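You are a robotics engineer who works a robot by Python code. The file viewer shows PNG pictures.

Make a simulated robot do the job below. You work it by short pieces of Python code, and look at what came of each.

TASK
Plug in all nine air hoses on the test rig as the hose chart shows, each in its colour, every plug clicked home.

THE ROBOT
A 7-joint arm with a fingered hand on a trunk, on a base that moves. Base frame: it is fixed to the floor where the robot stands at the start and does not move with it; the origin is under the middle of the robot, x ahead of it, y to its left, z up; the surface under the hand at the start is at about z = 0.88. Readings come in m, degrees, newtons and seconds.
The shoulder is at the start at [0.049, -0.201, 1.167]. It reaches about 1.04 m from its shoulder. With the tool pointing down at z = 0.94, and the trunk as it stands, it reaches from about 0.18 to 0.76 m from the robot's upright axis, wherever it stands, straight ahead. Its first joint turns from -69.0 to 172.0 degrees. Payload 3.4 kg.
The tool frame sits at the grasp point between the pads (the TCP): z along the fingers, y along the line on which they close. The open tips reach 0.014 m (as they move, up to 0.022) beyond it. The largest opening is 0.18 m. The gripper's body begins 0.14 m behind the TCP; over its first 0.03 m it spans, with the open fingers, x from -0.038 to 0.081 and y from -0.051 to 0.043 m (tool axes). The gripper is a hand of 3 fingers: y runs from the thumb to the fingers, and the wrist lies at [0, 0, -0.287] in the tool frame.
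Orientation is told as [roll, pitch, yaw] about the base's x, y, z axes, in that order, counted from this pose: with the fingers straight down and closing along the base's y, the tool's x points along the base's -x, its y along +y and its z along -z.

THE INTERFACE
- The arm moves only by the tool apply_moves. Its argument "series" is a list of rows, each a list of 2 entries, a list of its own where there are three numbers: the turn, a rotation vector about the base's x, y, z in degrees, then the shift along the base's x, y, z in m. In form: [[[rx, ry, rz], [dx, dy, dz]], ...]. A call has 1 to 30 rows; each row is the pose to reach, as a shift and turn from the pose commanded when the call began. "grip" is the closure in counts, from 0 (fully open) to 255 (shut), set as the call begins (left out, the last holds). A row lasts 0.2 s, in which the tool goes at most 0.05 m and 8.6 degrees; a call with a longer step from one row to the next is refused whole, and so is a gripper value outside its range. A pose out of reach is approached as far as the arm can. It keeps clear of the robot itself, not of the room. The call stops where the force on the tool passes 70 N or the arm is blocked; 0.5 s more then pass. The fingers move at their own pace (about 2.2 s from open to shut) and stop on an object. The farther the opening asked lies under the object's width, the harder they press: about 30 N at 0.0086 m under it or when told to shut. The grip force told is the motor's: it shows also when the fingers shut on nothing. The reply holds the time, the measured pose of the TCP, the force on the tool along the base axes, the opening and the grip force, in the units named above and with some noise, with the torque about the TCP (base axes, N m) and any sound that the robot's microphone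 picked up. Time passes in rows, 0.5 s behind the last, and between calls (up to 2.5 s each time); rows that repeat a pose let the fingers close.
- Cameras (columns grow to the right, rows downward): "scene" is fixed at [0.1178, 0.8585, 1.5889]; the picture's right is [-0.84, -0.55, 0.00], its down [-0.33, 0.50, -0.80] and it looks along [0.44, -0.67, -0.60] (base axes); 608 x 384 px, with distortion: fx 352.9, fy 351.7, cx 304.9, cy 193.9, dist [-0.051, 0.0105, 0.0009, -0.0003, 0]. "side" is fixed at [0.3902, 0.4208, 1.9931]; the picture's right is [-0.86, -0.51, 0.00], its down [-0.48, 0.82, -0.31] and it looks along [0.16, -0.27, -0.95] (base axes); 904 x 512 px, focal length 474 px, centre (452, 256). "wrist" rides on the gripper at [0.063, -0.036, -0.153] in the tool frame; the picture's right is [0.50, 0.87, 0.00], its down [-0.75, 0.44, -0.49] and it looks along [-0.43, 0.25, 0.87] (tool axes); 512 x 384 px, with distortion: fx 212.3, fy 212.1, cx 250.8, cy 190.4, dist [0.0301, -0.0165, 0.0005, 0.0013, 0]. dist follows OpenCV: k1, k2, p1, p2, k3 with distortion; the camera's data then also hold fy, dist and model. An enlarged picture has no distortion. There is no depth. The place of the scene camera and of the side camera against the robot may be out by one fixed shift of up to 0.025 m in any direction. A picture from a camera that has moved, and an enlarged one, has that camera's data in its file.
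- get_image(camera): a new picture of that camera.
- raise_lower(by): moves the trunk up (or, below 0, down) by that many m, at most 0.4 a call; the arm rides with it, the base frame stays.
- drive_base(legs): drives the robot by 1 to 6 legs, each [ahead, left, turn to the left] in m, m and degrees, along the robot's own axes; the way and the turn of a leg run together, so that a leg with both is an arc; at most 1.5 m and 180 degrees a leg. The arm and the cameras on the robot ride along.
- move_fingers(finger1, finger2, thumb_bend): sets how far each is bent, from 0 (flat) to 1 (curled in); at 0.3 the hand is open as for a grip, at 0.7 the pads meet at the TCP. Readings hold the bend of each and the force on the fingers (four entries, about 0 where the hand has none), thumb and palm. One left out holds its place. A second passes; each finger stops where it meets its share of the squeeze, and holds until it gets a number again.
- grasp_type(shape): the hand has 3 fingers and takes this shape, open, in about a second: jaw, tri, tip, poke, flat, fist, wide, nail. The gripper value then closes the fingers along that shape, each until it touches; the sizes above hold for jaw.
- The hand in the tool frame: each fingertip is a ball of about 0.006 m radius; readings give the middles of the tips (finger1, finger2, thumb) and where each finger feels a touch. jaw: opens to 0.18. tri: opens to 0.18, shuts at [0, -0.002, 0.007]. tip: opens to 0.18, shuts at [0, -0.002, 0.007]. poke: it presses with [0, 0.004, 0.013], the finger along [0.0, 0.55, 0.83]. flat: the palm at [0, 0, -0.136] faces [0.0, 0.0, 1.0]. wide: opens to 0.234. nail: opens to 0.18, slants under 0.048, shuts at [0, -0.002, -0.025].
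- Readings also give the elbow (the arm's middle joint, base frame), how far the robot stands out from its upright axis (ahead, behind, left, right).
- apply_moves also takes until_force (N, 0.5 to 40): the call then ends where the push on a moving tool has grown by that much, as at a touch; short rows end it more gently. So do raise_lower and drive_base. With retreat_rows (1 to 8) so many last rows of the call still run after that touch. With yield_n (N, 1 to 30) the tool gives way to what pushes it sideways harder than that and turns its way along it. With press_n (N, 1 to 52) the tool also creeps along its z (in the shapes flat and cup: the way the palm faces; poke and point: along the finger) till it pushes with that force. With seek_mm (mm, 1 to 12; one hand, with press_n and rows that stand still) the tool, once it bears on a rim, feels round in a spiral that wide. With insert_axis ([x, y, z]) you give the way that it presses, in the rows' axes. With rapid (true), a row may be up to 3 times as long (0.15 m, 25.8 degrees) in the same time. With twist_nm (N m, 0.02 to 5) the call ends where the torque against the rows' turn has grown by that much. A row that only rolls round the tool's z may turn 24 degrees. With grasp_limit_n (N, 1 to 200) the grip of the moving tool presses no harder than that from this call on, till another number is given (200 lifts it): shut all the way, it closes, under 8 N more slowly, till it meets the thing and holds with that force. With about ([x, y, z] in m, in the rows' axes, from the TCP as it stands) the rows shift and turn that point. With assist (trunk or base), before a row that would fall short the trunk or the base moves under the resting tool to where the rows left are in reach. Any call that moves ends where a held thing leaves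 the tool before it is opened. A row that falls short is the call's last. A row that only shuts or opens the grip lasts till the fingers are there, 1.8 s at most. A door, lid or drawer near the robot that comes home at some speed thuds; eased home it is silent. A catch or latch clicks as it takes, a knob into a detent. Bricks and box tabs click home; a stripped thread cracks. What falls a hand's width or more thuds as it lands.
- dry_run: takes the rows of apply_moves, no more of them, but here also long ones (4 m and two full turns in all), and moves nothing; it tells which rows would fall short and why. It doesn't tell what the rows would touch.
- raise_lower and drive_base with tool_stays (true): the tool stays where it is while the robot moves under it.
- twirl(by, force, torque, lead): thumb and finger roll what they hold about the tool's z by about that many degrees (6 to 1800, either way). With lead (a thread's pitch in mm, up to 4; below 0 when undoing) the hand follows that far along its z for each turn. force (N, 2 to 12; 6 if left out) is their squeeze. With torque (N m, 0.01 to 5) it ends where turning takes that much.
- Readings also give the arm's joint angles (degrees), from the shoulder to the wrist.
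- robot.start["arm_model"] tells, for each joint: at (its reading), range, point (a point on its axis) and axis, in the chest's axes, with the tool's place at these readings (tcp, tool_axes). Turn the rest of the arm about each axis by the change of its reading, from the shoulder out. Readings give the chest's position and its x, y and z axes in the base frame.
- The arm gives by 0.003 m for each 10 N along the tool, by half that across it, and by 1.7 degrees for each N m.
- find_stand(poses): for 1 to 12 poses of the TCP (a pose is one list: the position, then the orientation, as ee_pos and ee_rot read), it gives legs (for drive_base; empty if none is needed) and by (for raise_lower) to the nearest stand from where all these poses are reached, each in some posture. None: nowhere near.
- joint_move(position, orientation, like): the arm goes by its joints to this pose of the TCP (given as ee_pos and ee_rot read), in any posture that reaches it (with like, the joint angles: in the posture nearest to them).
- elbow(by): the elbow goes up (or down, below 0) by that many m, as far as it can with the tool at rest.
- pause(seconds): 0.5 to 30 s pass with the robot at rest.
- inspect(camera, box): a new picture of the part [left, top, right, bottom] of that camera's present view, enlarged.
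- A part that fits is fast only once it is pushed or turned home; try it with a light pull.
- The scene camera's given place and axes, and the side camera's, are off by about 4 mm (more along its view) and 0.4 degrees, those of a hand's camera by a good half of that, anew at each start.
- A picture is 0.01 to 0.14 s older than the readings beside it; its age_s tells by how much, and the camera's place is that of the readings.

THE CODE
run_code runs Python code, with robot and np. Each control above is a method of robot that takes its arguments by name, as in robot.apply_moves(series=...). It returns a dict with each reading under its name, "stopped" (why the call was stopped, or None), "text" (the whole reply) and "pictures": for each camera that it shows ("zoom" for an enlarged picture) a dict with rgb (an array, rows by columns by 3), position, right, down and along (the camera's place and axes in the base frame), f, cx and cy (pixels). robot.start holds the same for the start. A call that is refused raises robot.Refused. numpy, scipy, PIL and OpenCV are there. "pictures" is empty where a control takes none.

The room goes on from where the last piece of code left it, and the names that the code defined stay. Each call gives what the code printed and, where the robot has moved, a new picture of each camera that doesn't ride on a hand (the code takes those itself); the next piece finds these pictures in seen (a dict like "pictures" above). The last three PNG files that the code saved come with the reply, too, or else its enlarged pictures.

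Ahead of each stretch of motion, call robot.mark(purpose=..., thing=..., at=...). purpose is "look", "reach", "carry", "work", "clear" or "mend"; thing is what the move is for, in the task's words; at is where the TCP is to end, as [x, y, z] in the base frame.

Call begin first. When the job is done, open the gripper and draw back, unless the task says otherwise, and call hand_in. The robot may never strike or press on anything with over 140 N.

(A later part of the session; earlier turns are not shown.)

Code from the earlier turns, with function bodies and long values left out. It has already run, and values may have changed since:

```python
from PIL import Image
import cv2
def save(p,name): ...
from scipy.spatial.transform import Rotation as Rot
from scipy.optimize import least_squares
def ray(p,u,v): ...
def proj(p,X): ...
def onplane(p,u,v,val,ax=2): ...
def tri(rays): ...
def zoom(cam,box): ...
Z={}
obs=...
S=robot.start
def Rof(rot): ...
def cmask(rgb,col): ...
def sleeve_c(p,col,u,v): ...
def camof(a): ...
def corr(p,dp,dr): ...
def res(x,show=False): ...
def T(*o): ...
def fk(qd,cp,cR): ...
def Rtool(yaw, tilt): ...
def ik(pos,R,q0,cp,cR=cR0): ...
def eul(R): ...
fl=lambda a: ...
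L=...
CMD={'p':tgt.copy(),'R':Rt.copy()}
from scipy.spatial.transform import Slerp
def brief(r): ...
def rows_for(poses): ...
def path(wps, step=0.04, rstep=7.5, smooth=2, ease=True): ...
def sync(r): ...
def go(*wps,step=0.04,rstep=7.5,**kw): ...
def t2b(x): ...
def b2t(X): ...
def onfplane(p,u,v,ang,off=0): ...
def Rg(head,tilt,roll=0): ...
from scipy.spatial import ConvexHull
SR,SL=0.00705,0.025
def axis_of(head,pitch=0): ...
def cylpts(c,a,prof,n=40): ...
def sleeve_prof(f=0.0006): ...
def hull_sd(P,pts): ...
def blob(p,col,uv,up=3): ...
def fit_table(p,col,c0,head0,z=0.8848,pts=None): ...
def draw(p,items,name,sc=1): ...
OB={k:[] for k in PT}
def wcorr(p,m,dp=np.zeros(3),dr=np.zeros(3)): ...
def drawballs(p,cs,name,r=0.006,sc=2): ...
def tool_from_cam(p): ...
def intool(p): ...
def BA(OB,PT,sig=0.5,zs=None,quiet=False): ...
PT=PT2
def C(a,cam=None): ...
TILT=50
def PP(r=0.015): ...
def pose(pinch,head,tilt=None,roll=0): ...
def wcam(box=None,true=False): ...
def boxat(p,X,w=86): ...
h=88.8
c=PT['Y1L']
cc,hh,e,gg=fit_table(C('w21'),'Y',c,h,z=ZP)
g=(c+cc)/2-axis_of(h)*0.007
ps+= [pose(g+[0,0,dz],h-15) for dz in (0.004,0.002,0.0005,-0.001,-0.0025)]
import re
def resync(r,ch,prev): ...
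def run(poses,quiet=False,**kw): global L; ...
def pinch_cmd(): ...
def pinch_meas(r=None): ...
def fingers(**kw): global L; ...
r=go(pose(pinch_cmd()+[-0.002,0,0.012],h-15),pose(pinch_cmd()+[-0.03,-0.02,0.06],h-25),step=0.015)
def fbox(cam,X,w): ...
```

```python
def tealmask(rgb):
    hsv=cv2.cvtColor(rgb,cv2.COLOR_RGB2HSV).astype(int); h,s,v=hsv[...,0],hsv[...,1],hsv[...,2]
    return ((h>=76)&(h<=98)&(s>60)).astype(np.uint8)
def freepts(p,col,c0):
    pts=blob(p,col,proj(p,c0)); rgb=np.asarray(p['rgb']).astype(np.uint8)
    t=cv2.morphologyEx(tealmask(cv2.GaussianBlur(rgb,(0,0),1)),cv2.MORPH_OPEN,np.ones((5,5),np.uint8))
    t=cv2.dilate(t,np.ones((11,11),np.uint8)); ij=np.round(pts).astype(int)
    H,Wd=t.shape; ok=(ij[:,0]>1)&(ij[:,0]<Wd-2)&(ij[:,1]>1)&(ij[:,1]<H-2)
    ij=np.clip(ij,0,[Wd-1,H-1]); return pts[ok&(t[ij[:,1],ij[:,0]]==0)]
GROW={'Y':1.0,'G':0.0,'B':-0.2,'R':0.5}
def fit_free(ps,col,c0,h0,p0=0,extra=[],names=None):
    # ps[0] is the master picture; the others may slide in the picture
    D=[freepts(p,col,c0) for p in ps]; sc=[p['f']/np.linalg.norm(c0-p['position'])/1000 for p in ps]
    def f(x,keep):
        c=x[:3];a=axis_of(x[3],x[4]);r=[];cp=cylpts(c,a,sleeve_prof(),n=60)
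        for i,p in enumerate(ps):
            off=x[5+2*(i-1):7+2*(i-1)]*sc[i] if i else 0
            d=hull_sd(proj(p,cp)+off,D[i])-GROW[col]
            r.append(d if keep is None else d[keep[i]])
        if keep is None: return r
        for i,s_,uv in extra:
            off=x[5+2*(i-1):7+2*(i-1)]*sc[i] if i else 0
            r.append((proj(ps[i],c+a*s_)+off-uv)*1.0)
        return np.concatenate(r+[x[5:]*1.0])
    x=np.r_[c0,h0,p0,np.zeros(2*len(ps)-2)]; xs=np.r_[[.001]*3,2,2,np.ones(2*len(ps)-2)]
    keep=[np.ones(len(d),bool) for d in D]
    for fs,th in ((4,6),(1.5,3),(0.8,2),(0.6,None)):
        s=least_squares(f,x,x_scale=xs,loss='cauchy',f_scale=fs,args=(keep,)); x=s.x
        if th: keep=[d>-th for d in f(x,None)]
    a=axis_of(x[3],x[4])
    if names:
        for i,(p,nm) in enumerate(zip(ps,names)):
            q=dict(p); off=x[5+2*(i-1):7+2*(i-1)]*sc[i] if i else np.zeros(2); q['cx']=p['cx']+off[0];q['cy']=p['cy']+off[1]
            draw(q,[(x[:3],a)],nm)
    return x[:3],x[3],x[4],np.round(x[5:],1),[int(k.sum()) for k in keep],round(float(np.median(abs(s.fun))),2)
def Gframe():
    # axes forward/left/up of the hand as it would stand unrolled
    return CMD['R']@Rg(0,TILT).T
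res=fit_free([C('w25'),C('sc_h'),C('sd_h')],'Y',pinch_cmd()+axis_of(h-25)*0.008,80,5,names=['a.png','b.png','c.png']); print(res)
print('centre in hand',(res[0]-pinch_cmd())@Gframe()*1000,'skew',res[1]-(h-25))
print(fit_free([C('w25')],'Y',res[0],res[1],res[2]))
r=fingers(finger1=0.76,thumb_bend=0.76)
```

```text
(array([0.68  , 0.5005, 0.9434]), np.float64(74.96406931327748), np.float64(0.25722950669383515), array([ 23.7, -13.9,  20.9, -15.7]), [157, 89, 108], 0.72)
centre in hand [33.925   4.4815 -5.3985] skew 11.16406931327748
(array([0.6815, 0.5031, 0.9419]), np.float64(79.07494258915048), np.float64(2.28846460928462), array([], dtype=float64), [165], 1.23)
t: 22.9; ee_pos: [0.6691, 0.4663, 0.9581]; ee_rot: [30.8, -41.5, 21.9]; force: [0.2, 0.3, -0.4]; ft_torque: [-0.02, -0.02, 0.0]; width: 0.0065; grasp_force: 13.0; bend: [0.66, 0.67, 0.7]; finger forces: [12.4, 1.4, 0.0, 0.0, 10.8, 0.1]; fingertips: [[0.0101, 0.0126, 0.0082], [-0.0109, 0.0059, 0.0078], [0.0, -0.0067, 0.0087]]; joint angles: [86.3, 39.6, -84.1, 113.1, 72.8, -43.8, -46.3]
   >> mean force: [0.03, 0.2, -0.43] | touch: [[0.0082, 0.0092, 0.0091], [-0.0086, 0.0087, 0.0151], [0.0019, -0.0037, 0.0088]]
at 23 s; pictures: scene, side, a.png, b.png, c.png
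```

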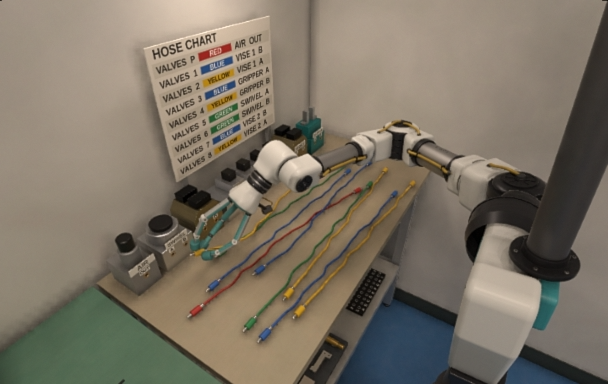

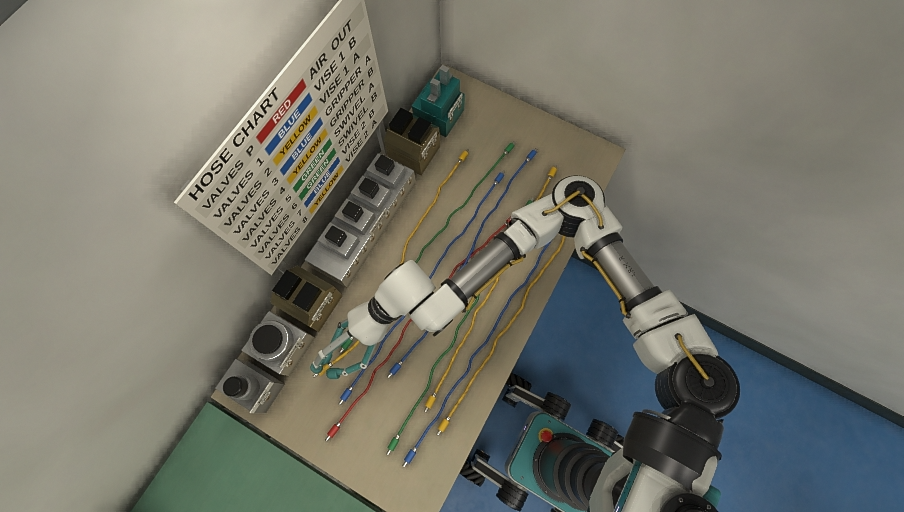

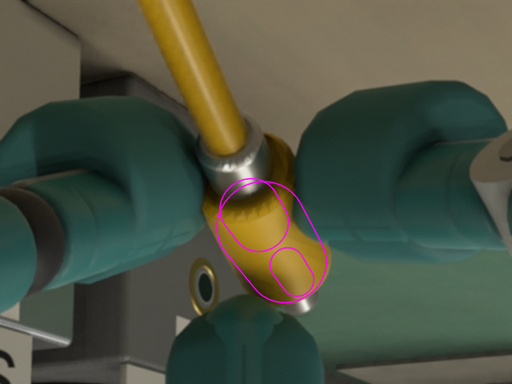

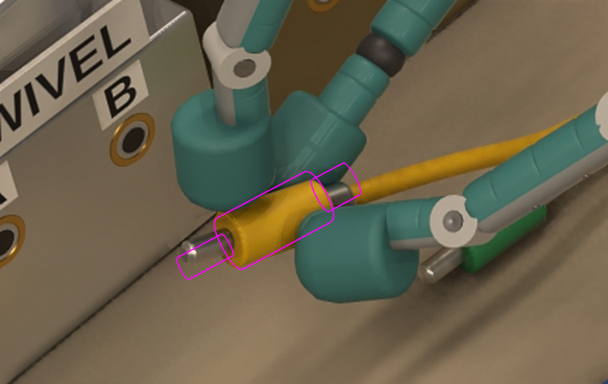

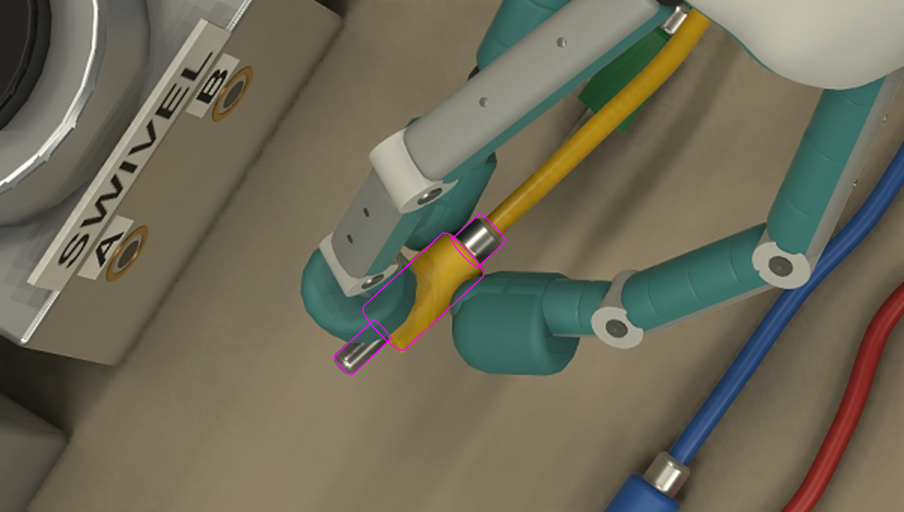

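```python
Z['w25']=wcam([218,135,304,200]); save(Z['w25'],'a.png')
Z['sc_h']=zoom('scene',fbox('scene',pinch_cmd(),50)); save(Z['sc_h'],'b.png')
Z['sd_h']=zoom('side',fbox('side',pinch_cmd(),80)); save(Z['sd_h'],'c.png')
```

```text
at 23 s; pictures: a.png, b.png, c.png
```

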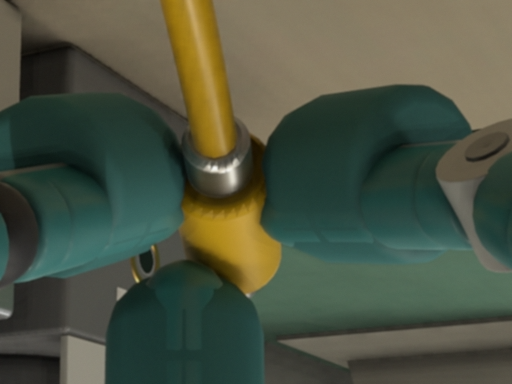

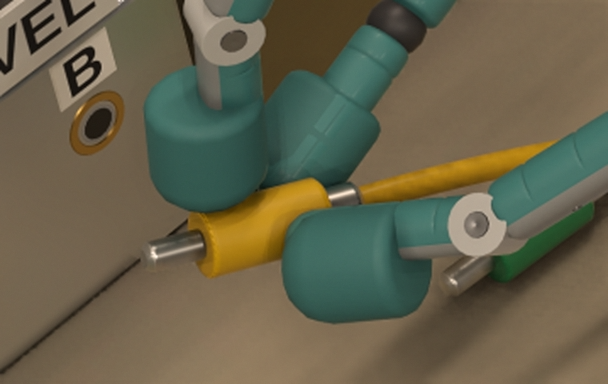

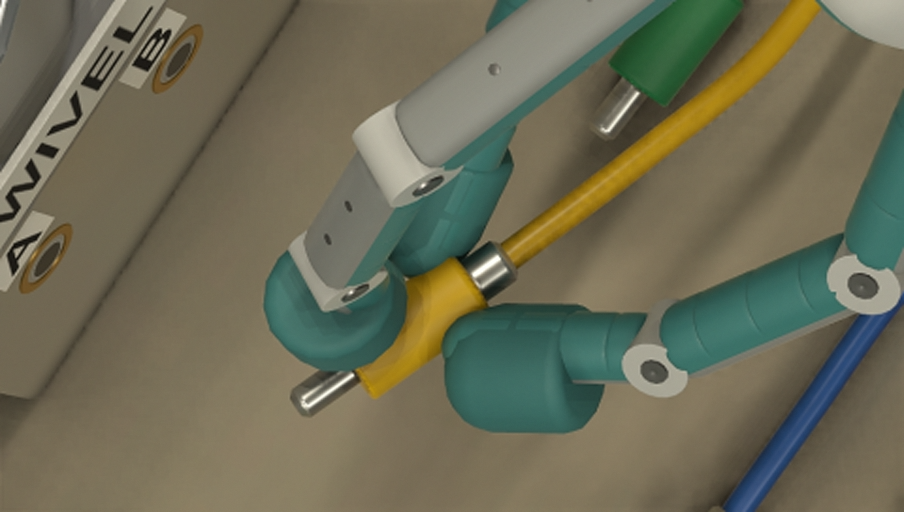

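```python
PINL,FERL=0.0117,0.0082
PARTS=[sleeve_prof(),[(-SL/2,.0045),(-SL/2-FERL+.0005,.0045),(-SL/2-FERL,.004)],[(SL/2,.003),(SL/2+PINL-.001,.003),(SL/2+PINL,.002)],[(-SL/2-FERL,.00265),(-SL/2-FERL-.008,.00265)]]
def colpts(p,col,up=3):
    rgb=np.asarray(p['rgb']).astype(np.uint8)
    big=cv2.resize(cv2.GaussianBlur(rgb,(0,0),0.7),None,fx=up,fy=up,interpolation=cv2.INTER_CUBIC)
    m=cmask(big,col); m=cv2.morphologyEx(cv2.morphologyEx(m,cv2.MORPH_CLOSE,np.ones((5,5),np.uint8)),cv2.MORPH_OPEN,np.ones((7,7),np.uint8))
    cs=[c[:,0,:][::4] for c in cv2.findContours(m,cv2.RETR_EXTERNAL,cv2.CHAIN_APPROX_NONE)[0] if len(c)>40]
    if not cs: return np.zeros((0,2))
    pts=(np.vstack(cs)+0.5)/up-0.5
    t=cv2.morphologyEx(tealmask(cv2.GaussianBlur(rgb,(0,0),1)),cv2.MORPH_OPEN,np.ones((5,5),np.uint8))
    t=cv2.dilate(t,np.ones((13,13),np.uint8)); H,Wd=t.shape; ij=np.round(pts).astype(int)
    ok=(ij[:,0]>1)&(ij[:,0]<Wd-2)&(ij[:,1]>1)&(ij[:,1]<H-2); ij=np.clip(ij,0,[Wd-1,H-1])
    return pts[ok&(t[ij[:,1],ij[:,0]]==0)]
def model_d(p,c,a,pts,off,g):
    ds=[hull_sd(proj(p,cylpts(c,a,pr,n=48))+off,pts) for pr in PARTS]
    D=np.array([ds[0]-g,-ds[1]-g,-ds[2]-g,ds[3]-g]); 
    behind=(c-p['position'])@a>0
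    if behind: D[2]=1e3
    else: D[1]=1e3
    i=np.abs(D).argmin(0); return D[i,np.arange(len(pts))]
def drawfit(p,c,a,pts,name,off=(0,0)):
    im=np.clip(np.asarray(p['rgb']).astype(float)*1.3,0,255).astype(np.uint8)
    for pr in PARTS[:3]:
        P=proj(p,cylpts(c,a,pr))+off; P=P[ConvexHull(P).vertices]
        cv2.polylines(im,[np.int32(P*16)],True,(255,0,255),1,cv2.LINE_AA,4)
    for u in pts: 
        if 0<=u[0]<im.shape[1]-1 and 0<=u[1]<im.shape[0]-1: im[int(round(u[1])),int(round(u[0]))]=(255,255,255)
    if name: Image.fromarray(im).save(name)
    return im
def fit_free(ps,col,c0,h0,p0=0,extra=[],name=None,multi=True,cw=0.3,ow=3):
    A=[colpts(p,col) for p in ps]; sc=[p['f']/np.linalg.norm(c0-p['position'])/1000 for p in ps]
    offs=lambda x,i:(x[5+2*(i-1):7+2*(i-1)]*sc[i] if i else np.zeros(2))
    def near(x,mm):
        a=axis_of(x[3],x[4]); cp=np.vstack([cylpts(x[:3],a,pr) for pr in (PARTS[0],[(-SL/2-FERL-.002,.003)])])
        return [A[i][hull_sd(proj(p,cp)+offs(x,i),A[i])<mm*sc[i]] if len(A[i]) else A[i] for i,p in enumerate(ps)]
    def f(x,D):
        c=x[:3];a=axis_of(x[3],x[4]);r=[]
        for i,p in enumerate(ps):
            if len(D[i]): r.append(model_d(p,c,a,D[i],offs(x,i),GROW[col]))
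        for i,s_,uv in extra: r.append(np.tile(proj(ps[i],c+a*s_)+offs(x,i)-uv,8)*0.7)
        return np.concatenate(r+[np.tile(x[5:]*0.7,ow*3),(c-c0)*1000*cw])
    xs=np.r_[[.001]*3,2,2,np.ones(2*len(ps)-2)]; x0=np.r_[c0,h0,p0,np.zeros(2*len(ps)-2)]
    D0=near(x0,4); best=None
    for dh,dp in ([(0,0),(8,0),(-8,0),(0,8),(0,-8)] if multi else [(0,0)]):
        x=x0.copy(); x[3]+=dh;x[4]+=dp
        for fs in (8,3,1.2): x=least_squares(f,x,x_scale=xs,loss='cauchy',f_scale=fs,args=(D0,),max_nfev=25).x
        cost=np.log1p((f(x,D0)/1.2)**2).sum()
        if best is None or cost<best[0]: best=(cost,x)
    x=best[1]; D=near(x,1.0); s=least_squares(f,x,x_scale=xs,loss='cauchy',f_scale=0.8,args=(D,)); x=s.x
    a=axis_of(x[3],x[4])
    if name:
        ims=[]
        for i,p in enumerate(ps):
            im=drawfit(p,x[:3],a,D[i],None,offs(x,i)); u,v=proj(p,x[:3]+a*0.003).astype(int)
            pad=cv2.copyMakeBorder(im,400,400,400,400,cv2.BORDER_CONSTANT); ims.append(pad[v+400-170:v+400+170,u+400-170:u+400+170])
        Image.fromarray(np.hstack(ims)).save(name)
    print('fit: head %.1f pitch %.1f'%(x[3],x[4]),'centre in hand',np.round((x[:3]-pinch_cmd())@Gframe()*1000,1),'offs',np.round(x[5:],1),[len(d) for d in D],'med %.2f'%np.median(abs(s.fun)))
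    return x[:3],x[3],x[4]
TIP=SL/2+PINL; REAR=-SL/2-FERL
print(T(('sc_h',148,256),('sd_h',299,405)),T(('sc_h',356,194),('sd_h',505,260),('w25',215,149)))
c0=pinch_cmd()+Gframe()@np.array([0.011,0.005,0.003])
res=fit_free([C('w25'),C('sc_h'),C('sd_h')],'Y',c0,70,0,name='a.png')
res2=fit_free([C('w25'),C('sc_h'),C('sd_h')],'Y',c0,70,0,name='b.png',extra=[(1,TIP,(148,256)),(2,TIP,(299,405))])
res3=fit_free([C('w25')],'Y',c0,70,0,name='c.png')
```

```text
(array([0.6761, 0.5037, 0.9563]), array([0.0001, 0.0001])) (array([0.6616, 0.4626, 0.9462]), array([0.0006, 0.0008, 0.0005]))
fit: head 67.1 pitch 0.8 centre in hand [11.5  6.8  2.5] offs [ 0.  -0.3  0.1  0.2] [194, 104, 138] med 0.90
fit: head 67.1 pitch 0.8 centre in hand [11.6  6.8  2.5] offs [ 0.  -0.3  0.2  0.2] [194, 104, 138] med 0.88
fit: head 75.8 pitch 19.4 centre in hand [ 63.1   8.4 -11.6] offs [] [222] med 2.31
at 23 s; pictures: a.png, b.png, c.png
```

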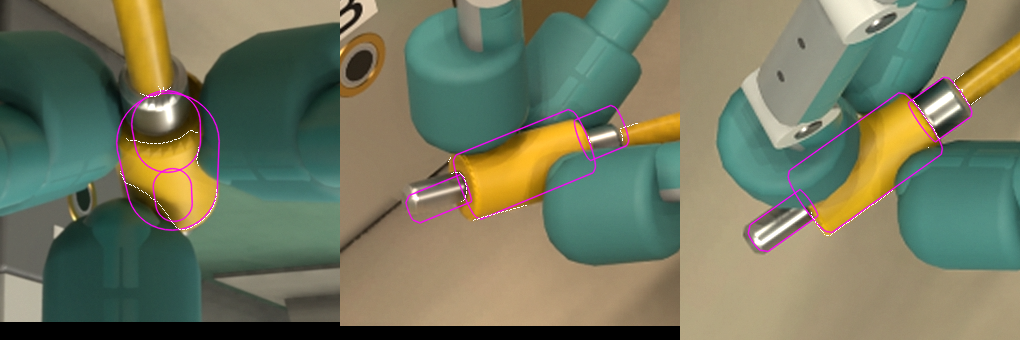

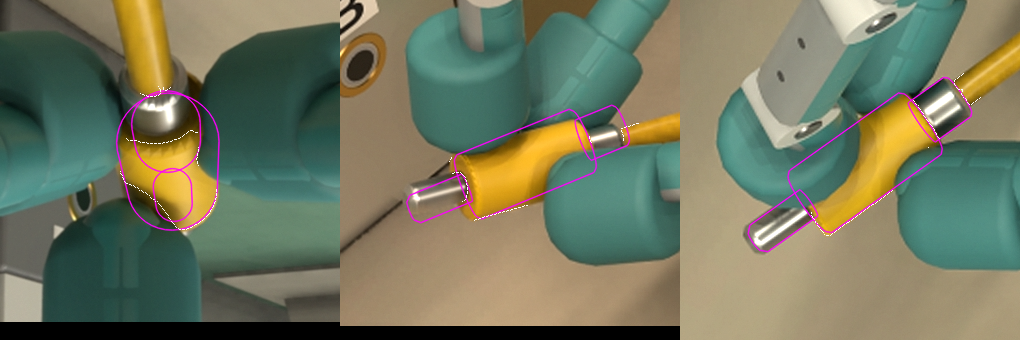

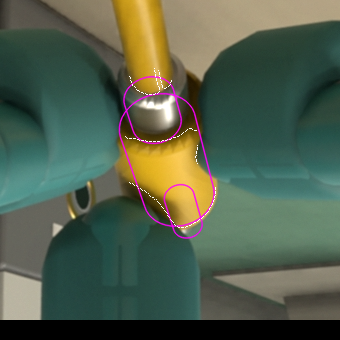

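```python
HN=0.9; NX=axis_of(HN)
HELD={}
def set_held(tip,rear):
    a=(tip-rear)/np.linalg.norm(tip-rear)
    HELD['tip']=b2t(tip); HELD['a']=a@CMD['R']
    G=Gframe(); ag=a@G
    print('len %.1f'%(np.linalg.norm(tip-rear)*1000),'head %.1f pitch %.1f'%(np.degrees(np.arctan2(a[1],a[0])),np.degrees(np.arcsin(a[2]))),'| in hand: tip',np.round((tip-pinch_cmd())@G*1000,1),'skew %.1f nose %.1f'%(np.degrees(np.arctan2(ag[1],ag[0])),np.degrees(np.arcsin(ag[2]))))
def align(a,b):
    v=np.cross(a,b); s=np.linalg.norm(v)
    return Rot.from_rotvec(v/max(s,1e-12)*np.arctan2(s,a@b)).as_matrix()
def held_pose(tip,head=HN,roll=0,pitch=0):
    R0_=Rg(0,TILT); R=align(R0_@HELD['a'],np.array([1.,0,0]))@R0_
    R=Rot.from_euler('z',head,degrees=True).as_matrix()@Rot.from_euler('y',-pitch,degrees=True).as_matrix()@Rot.from_euler('x',roll,degrees=True).as_matrix()@R
    return (np.asarray(tip,float)-R@HELD['tip'],R)
def knuckles(ft):
    out=[]
    for t,ang in zip(np.array(ft),(30,150,-90)):
        e=np.array([np.cos(np.radians(ang)),np.sin(np.radians(ang)),0]); r_=t@e; side=t-e*r_; side[2]=0
        k2=e*(0.0465+0.74*(r_-0.0195))+side*0.8+[0,0,-0.021-0.25*(r_-0.0195)+0.8*(t[2]-0.007)]
        k1=e*(0.061+0.32*(r_-0.0195))+side*0.45+[0,0,-0.070]
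        out.append(np.array([t,k2,k1,e*0.036+[0,0,-0.133]]))
    return np.array(out)
set_held(np.array([0.6761,0.5037,0.9563]),np.array([0.6616,0.4626,0.9462]))
port=PT['4']; p_,R_=held_pose(port+NX*PINL)
print('seated: finger points from port (mm)\n',np.round((p_+knuckles(L['fingertips'])@R_.T-port)*1000))
wps=[held_pose([0.66,0.42,1.00],55,pitch=8),held_pose([0.665,0.25,1.01],20,pitch=3),held_pose(port+[-0.05,0.01,0.035],3),held_pose(port-NX*0.022)]
ps=path(wps,step=0.03); print(len(ps),robot.dry_run(series=rows_for(ps))['text'])
r=run(ps); print(r['elbow'])
def look3(X,ww=100,ws=56,wd=90):
    Z['wN']=wcam(boxat(C(wcam()),X,ww)); save(Z['wN'],'a.png')
    Z['scN']=zoom('scene',fbox('scene',X,ws)); save(Z['scN'],'b.png')
    Z['sdN']=zoom('side',fbox('side',X,wd)); save(Z['sdN'],'c.png')
look3(port-NX*0.03)
```

```text
len 44.7 head 70.6 pitch 13.0 | in hand: tip [35.1  9.4  7.5] skew 6.8 nose 13.0
seated: finger points from port (mm)
 [[[ -19.   10.    3.]
  [ -45.   37.   15.]
  [ -82.   54.   50.]
  [-114.   36.  106.]]

 [[  -9.   -7.   12.]
  [  -1.   -8.   50.]
  [ -18.   -5.  102.]
  [ -74.    1.  139.]]

 [[ -21.  -12.    2.]
  [ -51.  -35.   13.]
  [ -93.  -48.   50.]
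  [-120.  -26.  107.]]]
16 every row is in reach
fingertips at the last pose, as now bent (base frame): [[0.698, 0.15, 0.927], [0.708, 0.134, 0.937], [0.695, 0.129, 0.927]]
t: 26.7; ee_pos: [0.6921, 0.1351, 0.9359]; ee_rot: [19.7, -32.2, -40.9]; force: [0.7, -0.3, -0.6]; ft_torque: [-0.01, -0.01, -0.05]; width: 0.0064; grasp_force: 12.5; bend: [0.66, 0.67, 0.7]; finger forces: [12.2, 1.1, 0.0, 0.0, 11.0, 0.1]; fingertips: [[0.0112, 0.0127, 0.0092], [-0.0119, 0.007, 0.0084], [0.0, -0.0067, 0.0087]]; joint angles: [88.0, 57.7, -87.9, 122.7, 48.3, -78.4, 14.6]
   >> touch: [[0.0088, 0.0085, 0.0084], [-0.0098, 0.0101, 0.017], [0.0034, -0.0043, 0.0088]] | joints allow a turn about the tool's z of: [250.0, -200.0]
[0.2924, -0.1244, 1.1398]
at 27 s; pictures: scene, side, a.png, b.png, c.png
```

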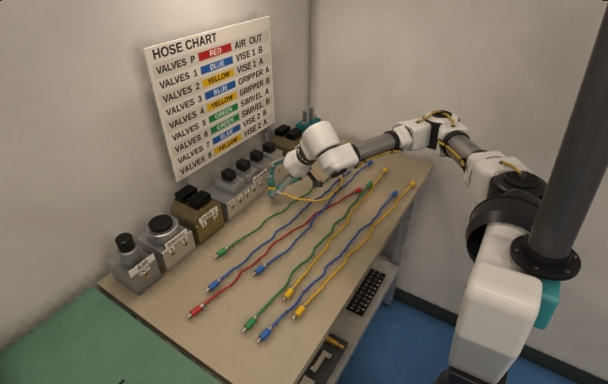

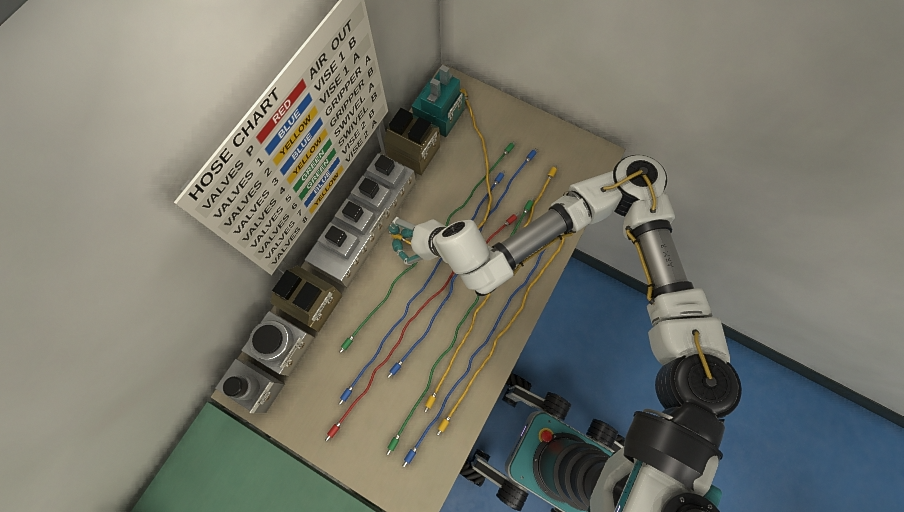

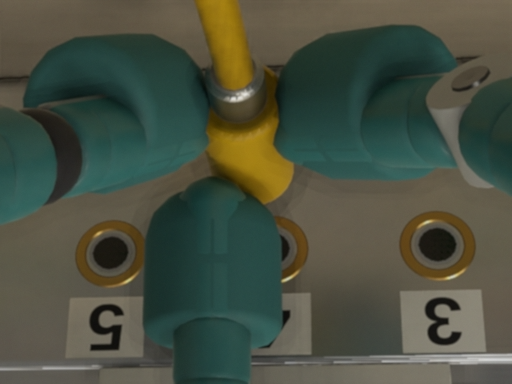

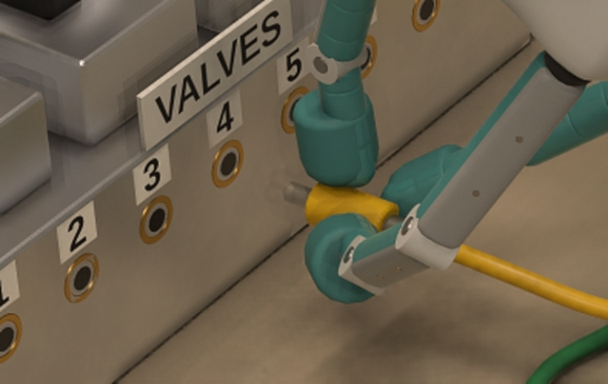

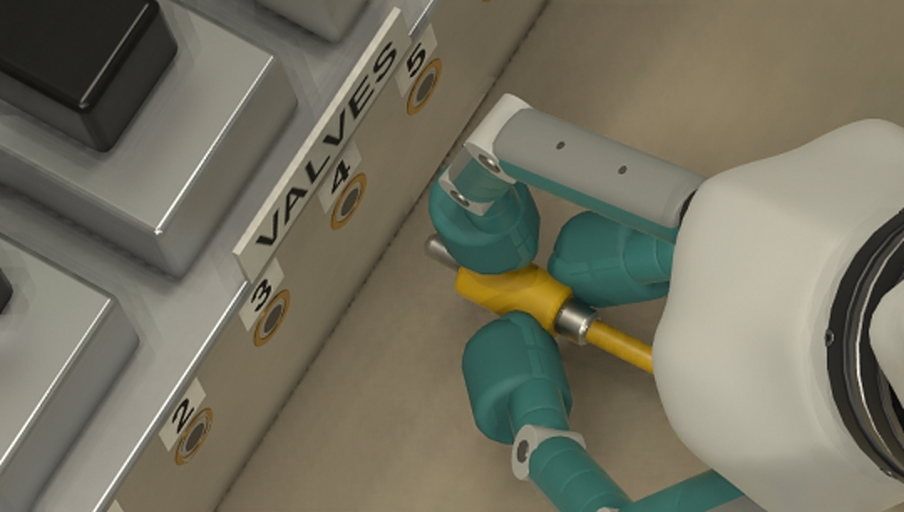

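```python
def cmask(rgb,col):
    hsv=cv2.cvtColor(np.asarray(rgb).astype(np.uint8),cv2.COLOR_RGB2HSV).astype(int)
    h,s,v=hsv[...,0],hsv[...,1],hsv[...,2]
    if col=='Y': m=(h>=12)&(h<=30)&(s>165)&(v>25)
    if col=='G': m=(h>=50)&(h<=77)&(s>95)&(v>18)
    if col=='B': m=(h>=100)&(h<=122)&(s>95)&(v>20)
    if col=='R': m=((h<=7)|(h>=172))&(s>135)&(v>22)
    return m.astype(np.uint8)
from scipy.ndimage import map_coordinates, gaussian_filter
def port_uv(p,X,search=0.003):
    # template: dark hole inside a grey ring inside a brass ring, on the device front
    rgb=np.asarray(p['rgb']).astype(float); g=gaussian_filter(rgb.mean(2),0.7); yb=gaussian_filter((rgb[...,0]-rgb[...,2]),0.7)
    t=np.linspace(0,2*np.pi,36,endpoint=False); ring=np.outer(np.cos(t),np.cross([0,0,1],NX))+np.outer(np.sin(t),[0,0,1])
    u0=proj(p,X); Rr={r:proj(p,X+ring*r) for r in (0.0029,0.0041,0.0061)}
    sc=p['f']/np.linalg.norm(X-p['position']); H,Wd=g.shape
    if not(10<u0[0]<Wd-10 and 10<u0[1]<H-10): return None,0
    def score(D):
        s=lambda im,r:map_coordinates(im,[(Rr[r][None,:,1]+D[:,1:2]),(Rr[r][None,:,0]+D[:,0:1])],order=1,mode='nearest')
        return np.clip(s(g,0.0041)-s(g,0.0029),-10,60).mean(1)+0.5*np.clip(s(yb,0.0061)-s(yb,0.0041),-10,70).mean(1)
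    w=search*sc; gr=np.arange(-w,w+.01,max(0.5,w/25)); D=np.array(np.meshgrid(gr,gr)).reshape(2,-1).T
    s=score(D); d=D[s.argmax()]
    gr=np.arange(-4,4.01,0.2)*max(1,sc/4000); D=d+np.array(np.meshgrid(gr,gr)).reshape(2,-1).T; s=score(D)
    wgt=np.clip(s-0.93*s.max(),0,None)
    if wgt.sum()<=0: return None,0
    return u0+wgt@D/wgt.sum(),s.max()
PORTS=list(obs)
DONE=set()
def register(p,X,thr=38,verbose=True,rad=0.11):
    ds=[];ws=[];txt=[]
    for k in PORTS:
        if k in DONE or np.linalg.norm(PT[k]-X)>rad: continue
        uv,s=port_uv(p,PT[k])
        if uv is None: continue
        d=uv-proj(p,PT[k]); sc=p['f']/np.linalg.norm(PT[k]-p['position'])/1000
        txt.append('%s %.1f %.1f (%d)'%(k,d[0]/sc,d[1]/sc,s))
        if s>thr: ds.append(d); ws.append(1/(np.linalg.norm(PT[k]-X)+0.02)**2)
    q=dict(p)
    if ds:
        d=np.average(ds,0,ws); q['cx']=p['cx']+d[0]; q['cy']=p['cy']+d[1]
    if verbose: print('  reg',' | '.join(txt))
    return q
def held_now():
    a=CMD['R']@HELD['a']; tip=t2b(HELD['tip']); return tip,a
def hp(a): return np.degrees(np.arctan2(a[1],a[0])),np.degrees(np.arcsin(a[2]))
def sheet(ps,c,a,name,marks=[],half=110,up=2):
    ims=[]
    for p in ps:
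        im=np.clip(np.asarray(p['rgb']).astype(float)*1.35,0,255).astype(np.uint8); u,v=np.round(proj(p,c+a*0.004)).astype(int)
        hs=int(half); pad=cv2.copyMakeBorder(im,600,600,600,600,cv2.BORDER_CONSTANT); cr=pad[v+600-hs:v+600+hs,u+600-hs:u+600+hs]
        cr=cv2.resize(cr,None,fx=up,fy=up,interpolation=cv2.INTER_CUBIC); tf=lambda P:(P-[u-hs,v-hs]+0.5)*up-0.5
        for pr in PARTS[:3]:
            P=proj(p,cylpts(c,a,pr,n=60)); P=tf(P[ConvexHull(P).vertices])
            cv2.polylines(cr,[np.int32(P*16)],True,(255,0,255),1,cv2.LINE_AA,4)
        for m in marks:
            w=tf(proj(p,m)); cv2.drawMarker(cr,(int(round(w[0])),int(round(w[1]))),(0,255,255),cv2.MARKER_CROSS,9,1)
        ims.append(cr)
    Image.fromarray(np.hstack(ims)).save(name)
Q=[register(C(a),port) for a in ('wN','scN','sdN')]
tip,a=held_now(); c0=tip-a*TIP
sheet(Q,c0,a,'a.png',[PT['3'],PT['4'],PT['5']])
c1,h1,p1=fit_free(Q,'Y',c0,*hp(a),multi=False)
a1=axis_of(h1,p1); sheet(Q,c1,a1,'b.png'); print('auto tip-port',(c1+a1*TIP-port)*1000)
tp,_=tri([ray(Q[1],288,191),ray(Q[2],432,245)]); re_,e=tri([ray(Q[0],233,79),ray(Q[2],590,331)]); print((tp-port)*1000,(re_-port)*1000,e,hp((tp-re_)/np.linalg.norm(tp-re_)))
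```

```text
reg 3 0.7 -1.3 (86) | 4 1.1 -1.4 (30) | 5 0.8 -1.5 (74)
  reg 2 0.0 0.7 (72) | 3 0.0 0.6 (78) | 4 -0.0 0.6 (76) | 5 -0.2 0.6 (33) | 6 0.5 0.6 (27)
  reg 2 0.4 1.1 (44) | 3 0.3 1.0 (50) | 4 0.3 0.9 (49) | 5 0.4 1.0 (42)
fit: head 1.1 pitch -0.4 centre in hand [13.3  5.9  0.3] offs [ 0.5 -0.1  0.9  0.1] [214, 66, 110] med 0.35
auto tip-port [-20.9717  -1.1627  -2.2127]
[-22.0969  -1.1563  -2.1314] [-66.8583  -1.7934  -0.1778] [0.00029850037557273274, 0.00029850037557270005] (np.float64(0.8154705479960118), np.float64(-2.498897086723606))
at 27 s; pictures: a.png, b.png
```

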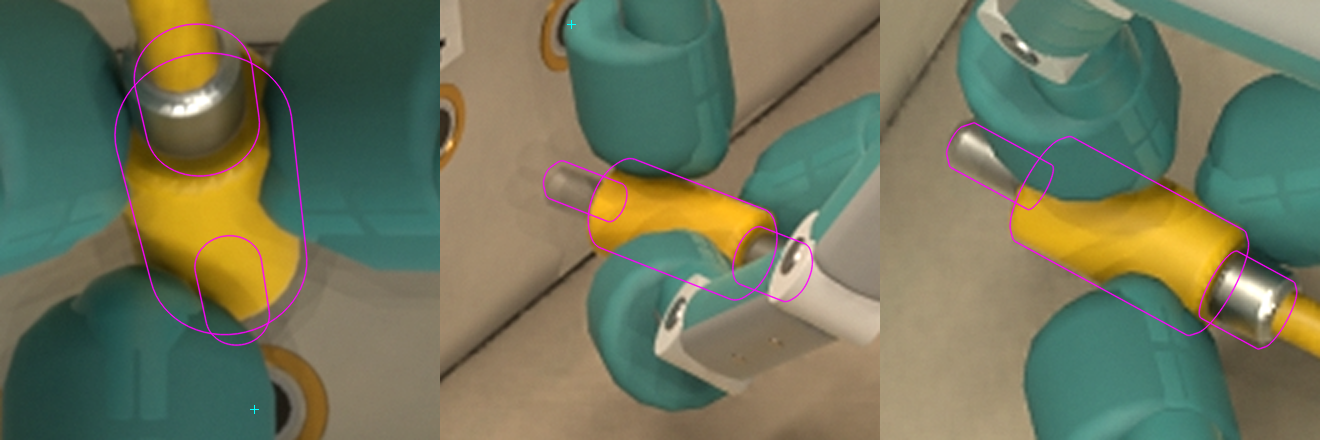

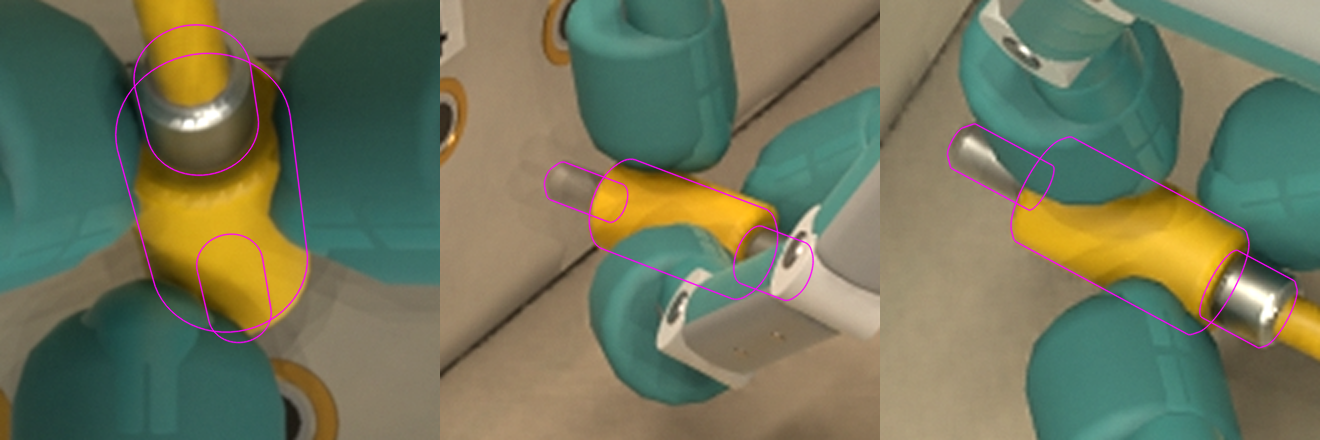

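```python
set_held(np.array([-0.0215,-0.0012,-0.0022])+port,np.array([-0.0215,-0.0012,-0.0022])+port-axis_of(1.0,-1.2)*0.0449)
robot.mark(purpose='work',thing='yellow hose plug into VALVES 4',at=fl(held_pose(port+NX*PINL)[0]))
ps=[held_pose(port+NX*d) for d in (-0.016,-0.010,-0.005,-0.002,0.0005,0.003,0.0055)]
r=run(ps,until_force=6)
look3(port-NX*0.015,ws=50,wd=80)
```

```text
len 44.9 head 1.0 pitch -1.2 | in hand: tip [36.2  8.6  5.5] skew 6.9 nose 11.8
t: 28.7; ee_pos: [0.7176, 0.1368, 0.9361]; ee_rot: [20.6, -32.5, -41.3]; force: [-3.4, -0.1, -0.6]; ft_torque: [-0.02, 0.07, 0.02]; width: 0.0064; grasp_force: 12.8; bend: [0.66, 0.67, 0.7]; finger forces: [12.2, 0.0, 0.0, 0.1, 11.8, 0.0]; fingertips: [[0.0108, 0.0112, 0.008], [-0.0123, 0.0062, 0.0073], [-0.0006, -0.0085, 0.0084]]; joint angles: [87.7, 55.4, -87.5, 118.3, 47.8, -76.7, 13.1]
   >> touch: [[0.0087, 0.008, 0.0084], -, [0.0017, -0.0055, 0.0098]] | joints allow a turn about the tool's z of: [240.0, -200.0]
at 29 s; pictures: scene, side, a.png, b.png, c.png
```

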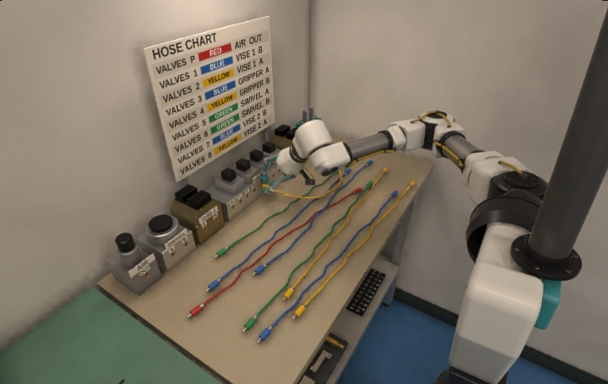

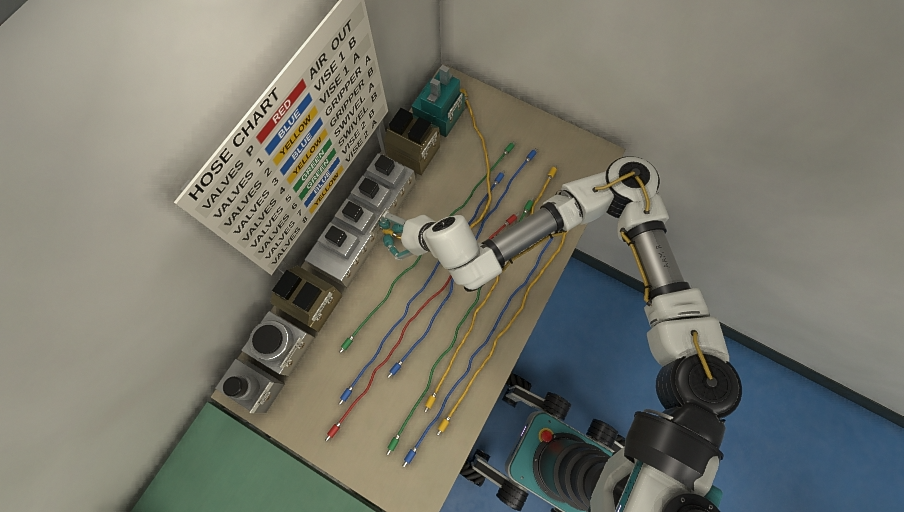

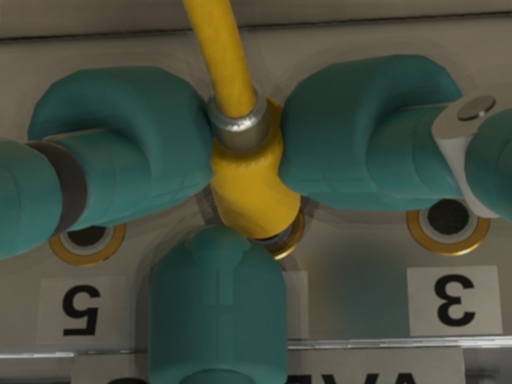

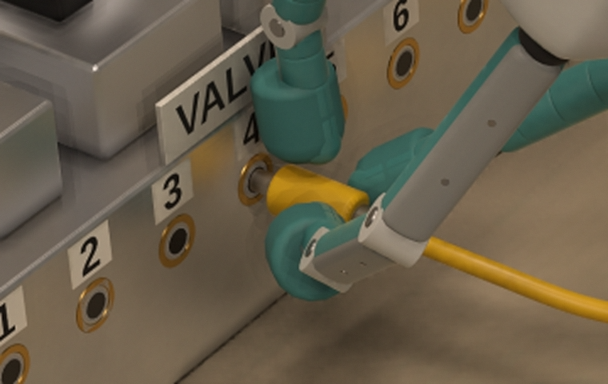

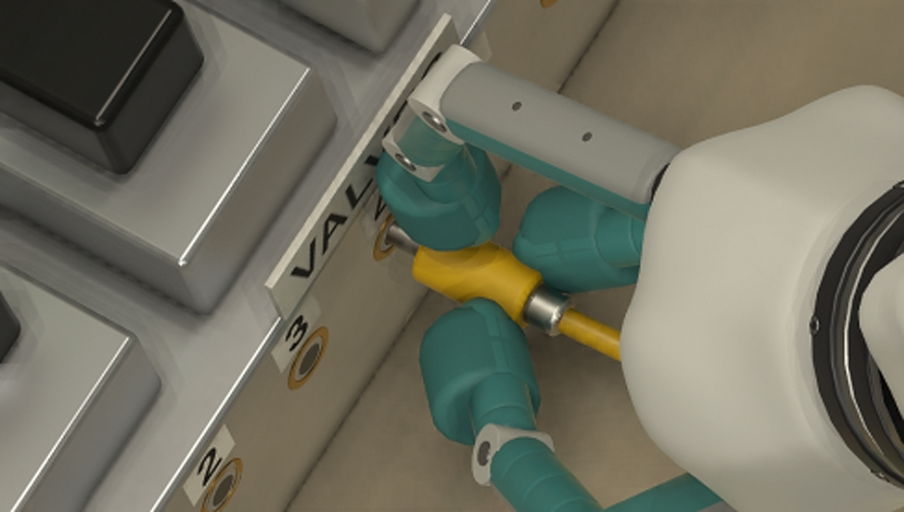

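```python
def measure(port,col,name='a.png',views=('wN','scN','sdN'),c0=None,a=None,multi=False,verbose=True):
    Q=[register(C(v),port,verbose=verbose) for v in views]
    if c0 is None: tip,a=held_now(); c0=tip-a*TIP
    c1,h1,p1=fit_free(Q,col,c0,*hp(a),multi=multi); a1=axis_of(h1,p1)
    sheet(Q,c1,a1,name,[port]); Rn=Rot.from_euler('z',HN,degrees=True).as_matrix()
    print('tip from port (in, left, up) mm',np.round((c1+a1*TIP-port)@Rn*1000,1)); return c1,a1,Q
c1,a1,Q=measure(port,'Y')
def turn_about(pz,pt,Rd): return (pt+Rd@(pz[0]-pt),Rd@pz[1])
LY=np.cross([0,0,1],NX)
ps=[]
for i,d in enumerate((0.0075,0.0095,0.0115,0.0135,0.0155,0.017)):
    pz=held_pose(port+NX*d); ps.append(turn_about(pz,port+NX*(d-0.033),Rot.from_rotvec(-LY*np.radians(min(6,1.5*(i+1)))).as_matrix()))
r=run(ps,until_force=12)
look3(port-NX*0.015,ws=50,wd=80)
```

```text
reg 3 0.0 -1.3 (70) | 4 -0.5 4.0 (15) | 5 -0.1 -1.0 (39)
  reg 1 0.1 0.6 (62) | 2 0.0 0.9 (72) | 3 0.0 0.8 (76) | 4 -0.3 0.6 (35) | 5 1.7 3.5 (13) | 6 0.2 0.7 (67)
  reg 2 0.4 1.2 (45) | 3 0.4 1.0 (49) | 4 0.2 1.2 (17) | 5 -4.0 4.0 (7)
fit: head 2.7 pitch 2.6 centre in hand [10.5  5.4 -0.5] offs [ 0.1 -0.3  0.5 -0.2] [243, 113, 142] med 0.48
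tip from port (in, left, up) mm [3.1 0.6 0.5]
t: 30.3; ee_pos: [0.7246, 0.1376, 0.9378]; ee_rot: [25.7, -36.7, -44.4]; force: [-11.7, -0.4, 1.5]; ft_torque: [0.02, 0.14, 0.03]; width: 0.006; grasp_force: 13.1; bend: [0.66, 0.67, 0.7]; finger forces: [13.6, 0.1, 0.0, 0.0, 12.8, 0.1]; fingertips: [[0.0134, 0.0064, 0.0078], [-0.0123, 0.0062, 0.0073], [-0.0001, -0.0091, 0.01]]; joint angles: [84.8, 56.5, -88.1, 119.7, 38.9, -73.5, 16.8]
   >> touch: [[0.0112, 0.0039, 0.0093], -, [0.0033, -0.0074, 0.0099]] | joints allow a turn about the tool's z of: [240.0, -210.0]
at 30 s; pictures: scene, side, a.png, b.png, c.png
```

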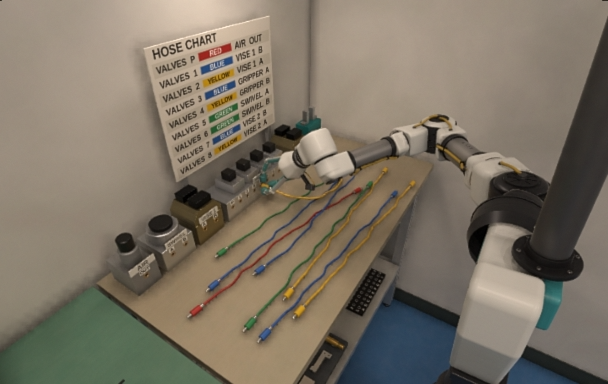

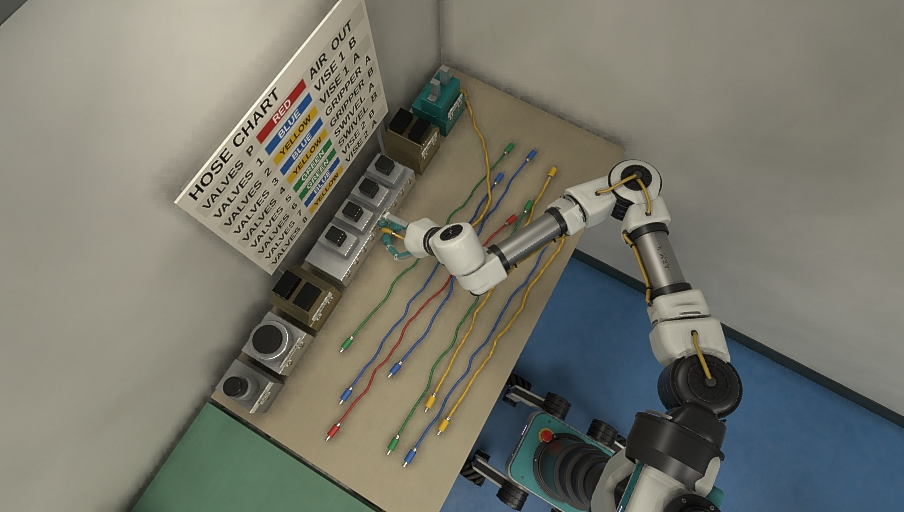

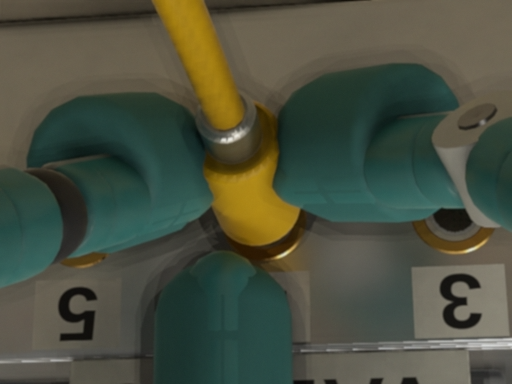

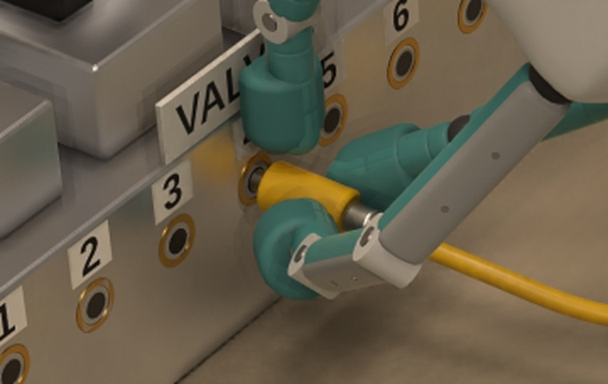

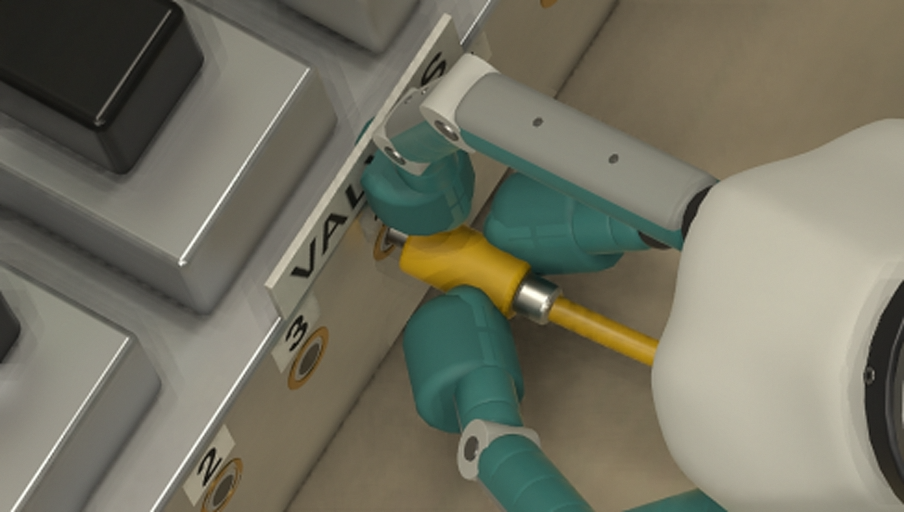

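```python
c1,a1,Q=measure(port,'Y',c0=port+NX*(0.0065-TIP),a=axis_of(4,2),multi=True)
print(r['text'])
Rm=Rof(L['ee_rot']); print(np.round((np.array(L['ee_pos'])+knuckles(L['fingertips'])@Rm.T-port)*1000))
print(np.array(L['ee_pos'])-CMD['p'])
```

```text
reg 3 -0.4 -0.6 (41) | 4 2.0 2.0 (9) | 5 -2.2 -0.2 (15)
  reg 1 0.1 0.6 (62) | 2 0.0 0.9 (72) | 3 0.0 0.8 (75) | 4 -0.3 0.6 (42) | 5 0.1 0.7 (53) | 6 0.2 0.7 (66)
  reg 2 0.5 1.2 (45) | 3 0.4 1.1 (49) | 4 0.1 1.3 (16) | 5 -3.0 1.9 (18)
fit: head 6.8 pitch 10.5 centre in hand [ 2.3  4.3 -1.3] offs [-0.3  0.5 -0.  -0.8] [261, 77, 153] med 0.77
tip from port (in, left, up) mm [5.8 2.1 4.5]
t: 30.3
ee_pos: [0.7246, 0.1376, 0.9378]
ee_rot: [25.7, -36.7, -44.4]
force: [-11.7, -0.4, 1.5]
ft_torque: [0.02, 0.14, 0.03]
width: 0.006
grasp_force: 13.1
shape: fingers
bend: [0.66, 0.67, 0.7]
finger forces: [13.6, 0.1, 0.0, 0.0, 12.8, 0.1]
fingertips: [[0.0134, 0.0064, 0.0078], [-0.0123, 0.0062, 0.0073], [-0.0001, -0.0091, 0.01]]
touch: [[0.0112, 0.0039, 0.0093], -, [0.0033, -0.0074, 0.0099]]
joint angles: [84.8, 56.5, -88.1, 119.7, 38.9, -73.5, 16.8]
elbow: [0.2949, -0.1197, 1.1258]
joints allow a turn about the tool's z of: [240.0, -210.0]
trunk travel left (down, up): [-0.275, 0.267]
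robot x, y, heading: [0.0098, 0.3807, 0.2]
stands out: [0.74, 0.259, 0.246, 0.58]
chest position: [0.0383, 0.3754, 1.1697]
chest axes: [[0.9954, 0.0056, -0.0954], [-0.0052, 1.0, 0.0047], [0.0954, -0.0042, 0.9954]]
[[[ -24.    8.    1.]
  [ -51.   35.   11.]
  [ -90.   54.   43.]
  [-126.   37.   97.]]

 [[ -10.   -6.   17.]
  [  -8.   -6.   56.]
  [ -31.   -4.  104.]
  [ -91.    2.  134.]]

 [[ -22.  -12.    2.]
  [ -53.  -35.   11.]
  [ -99.  -47.   43.]
  [-133.  -25.   96.]]]
[-0.0051  0.0006  0.0009]
at 30 s; pictures: a.png
```

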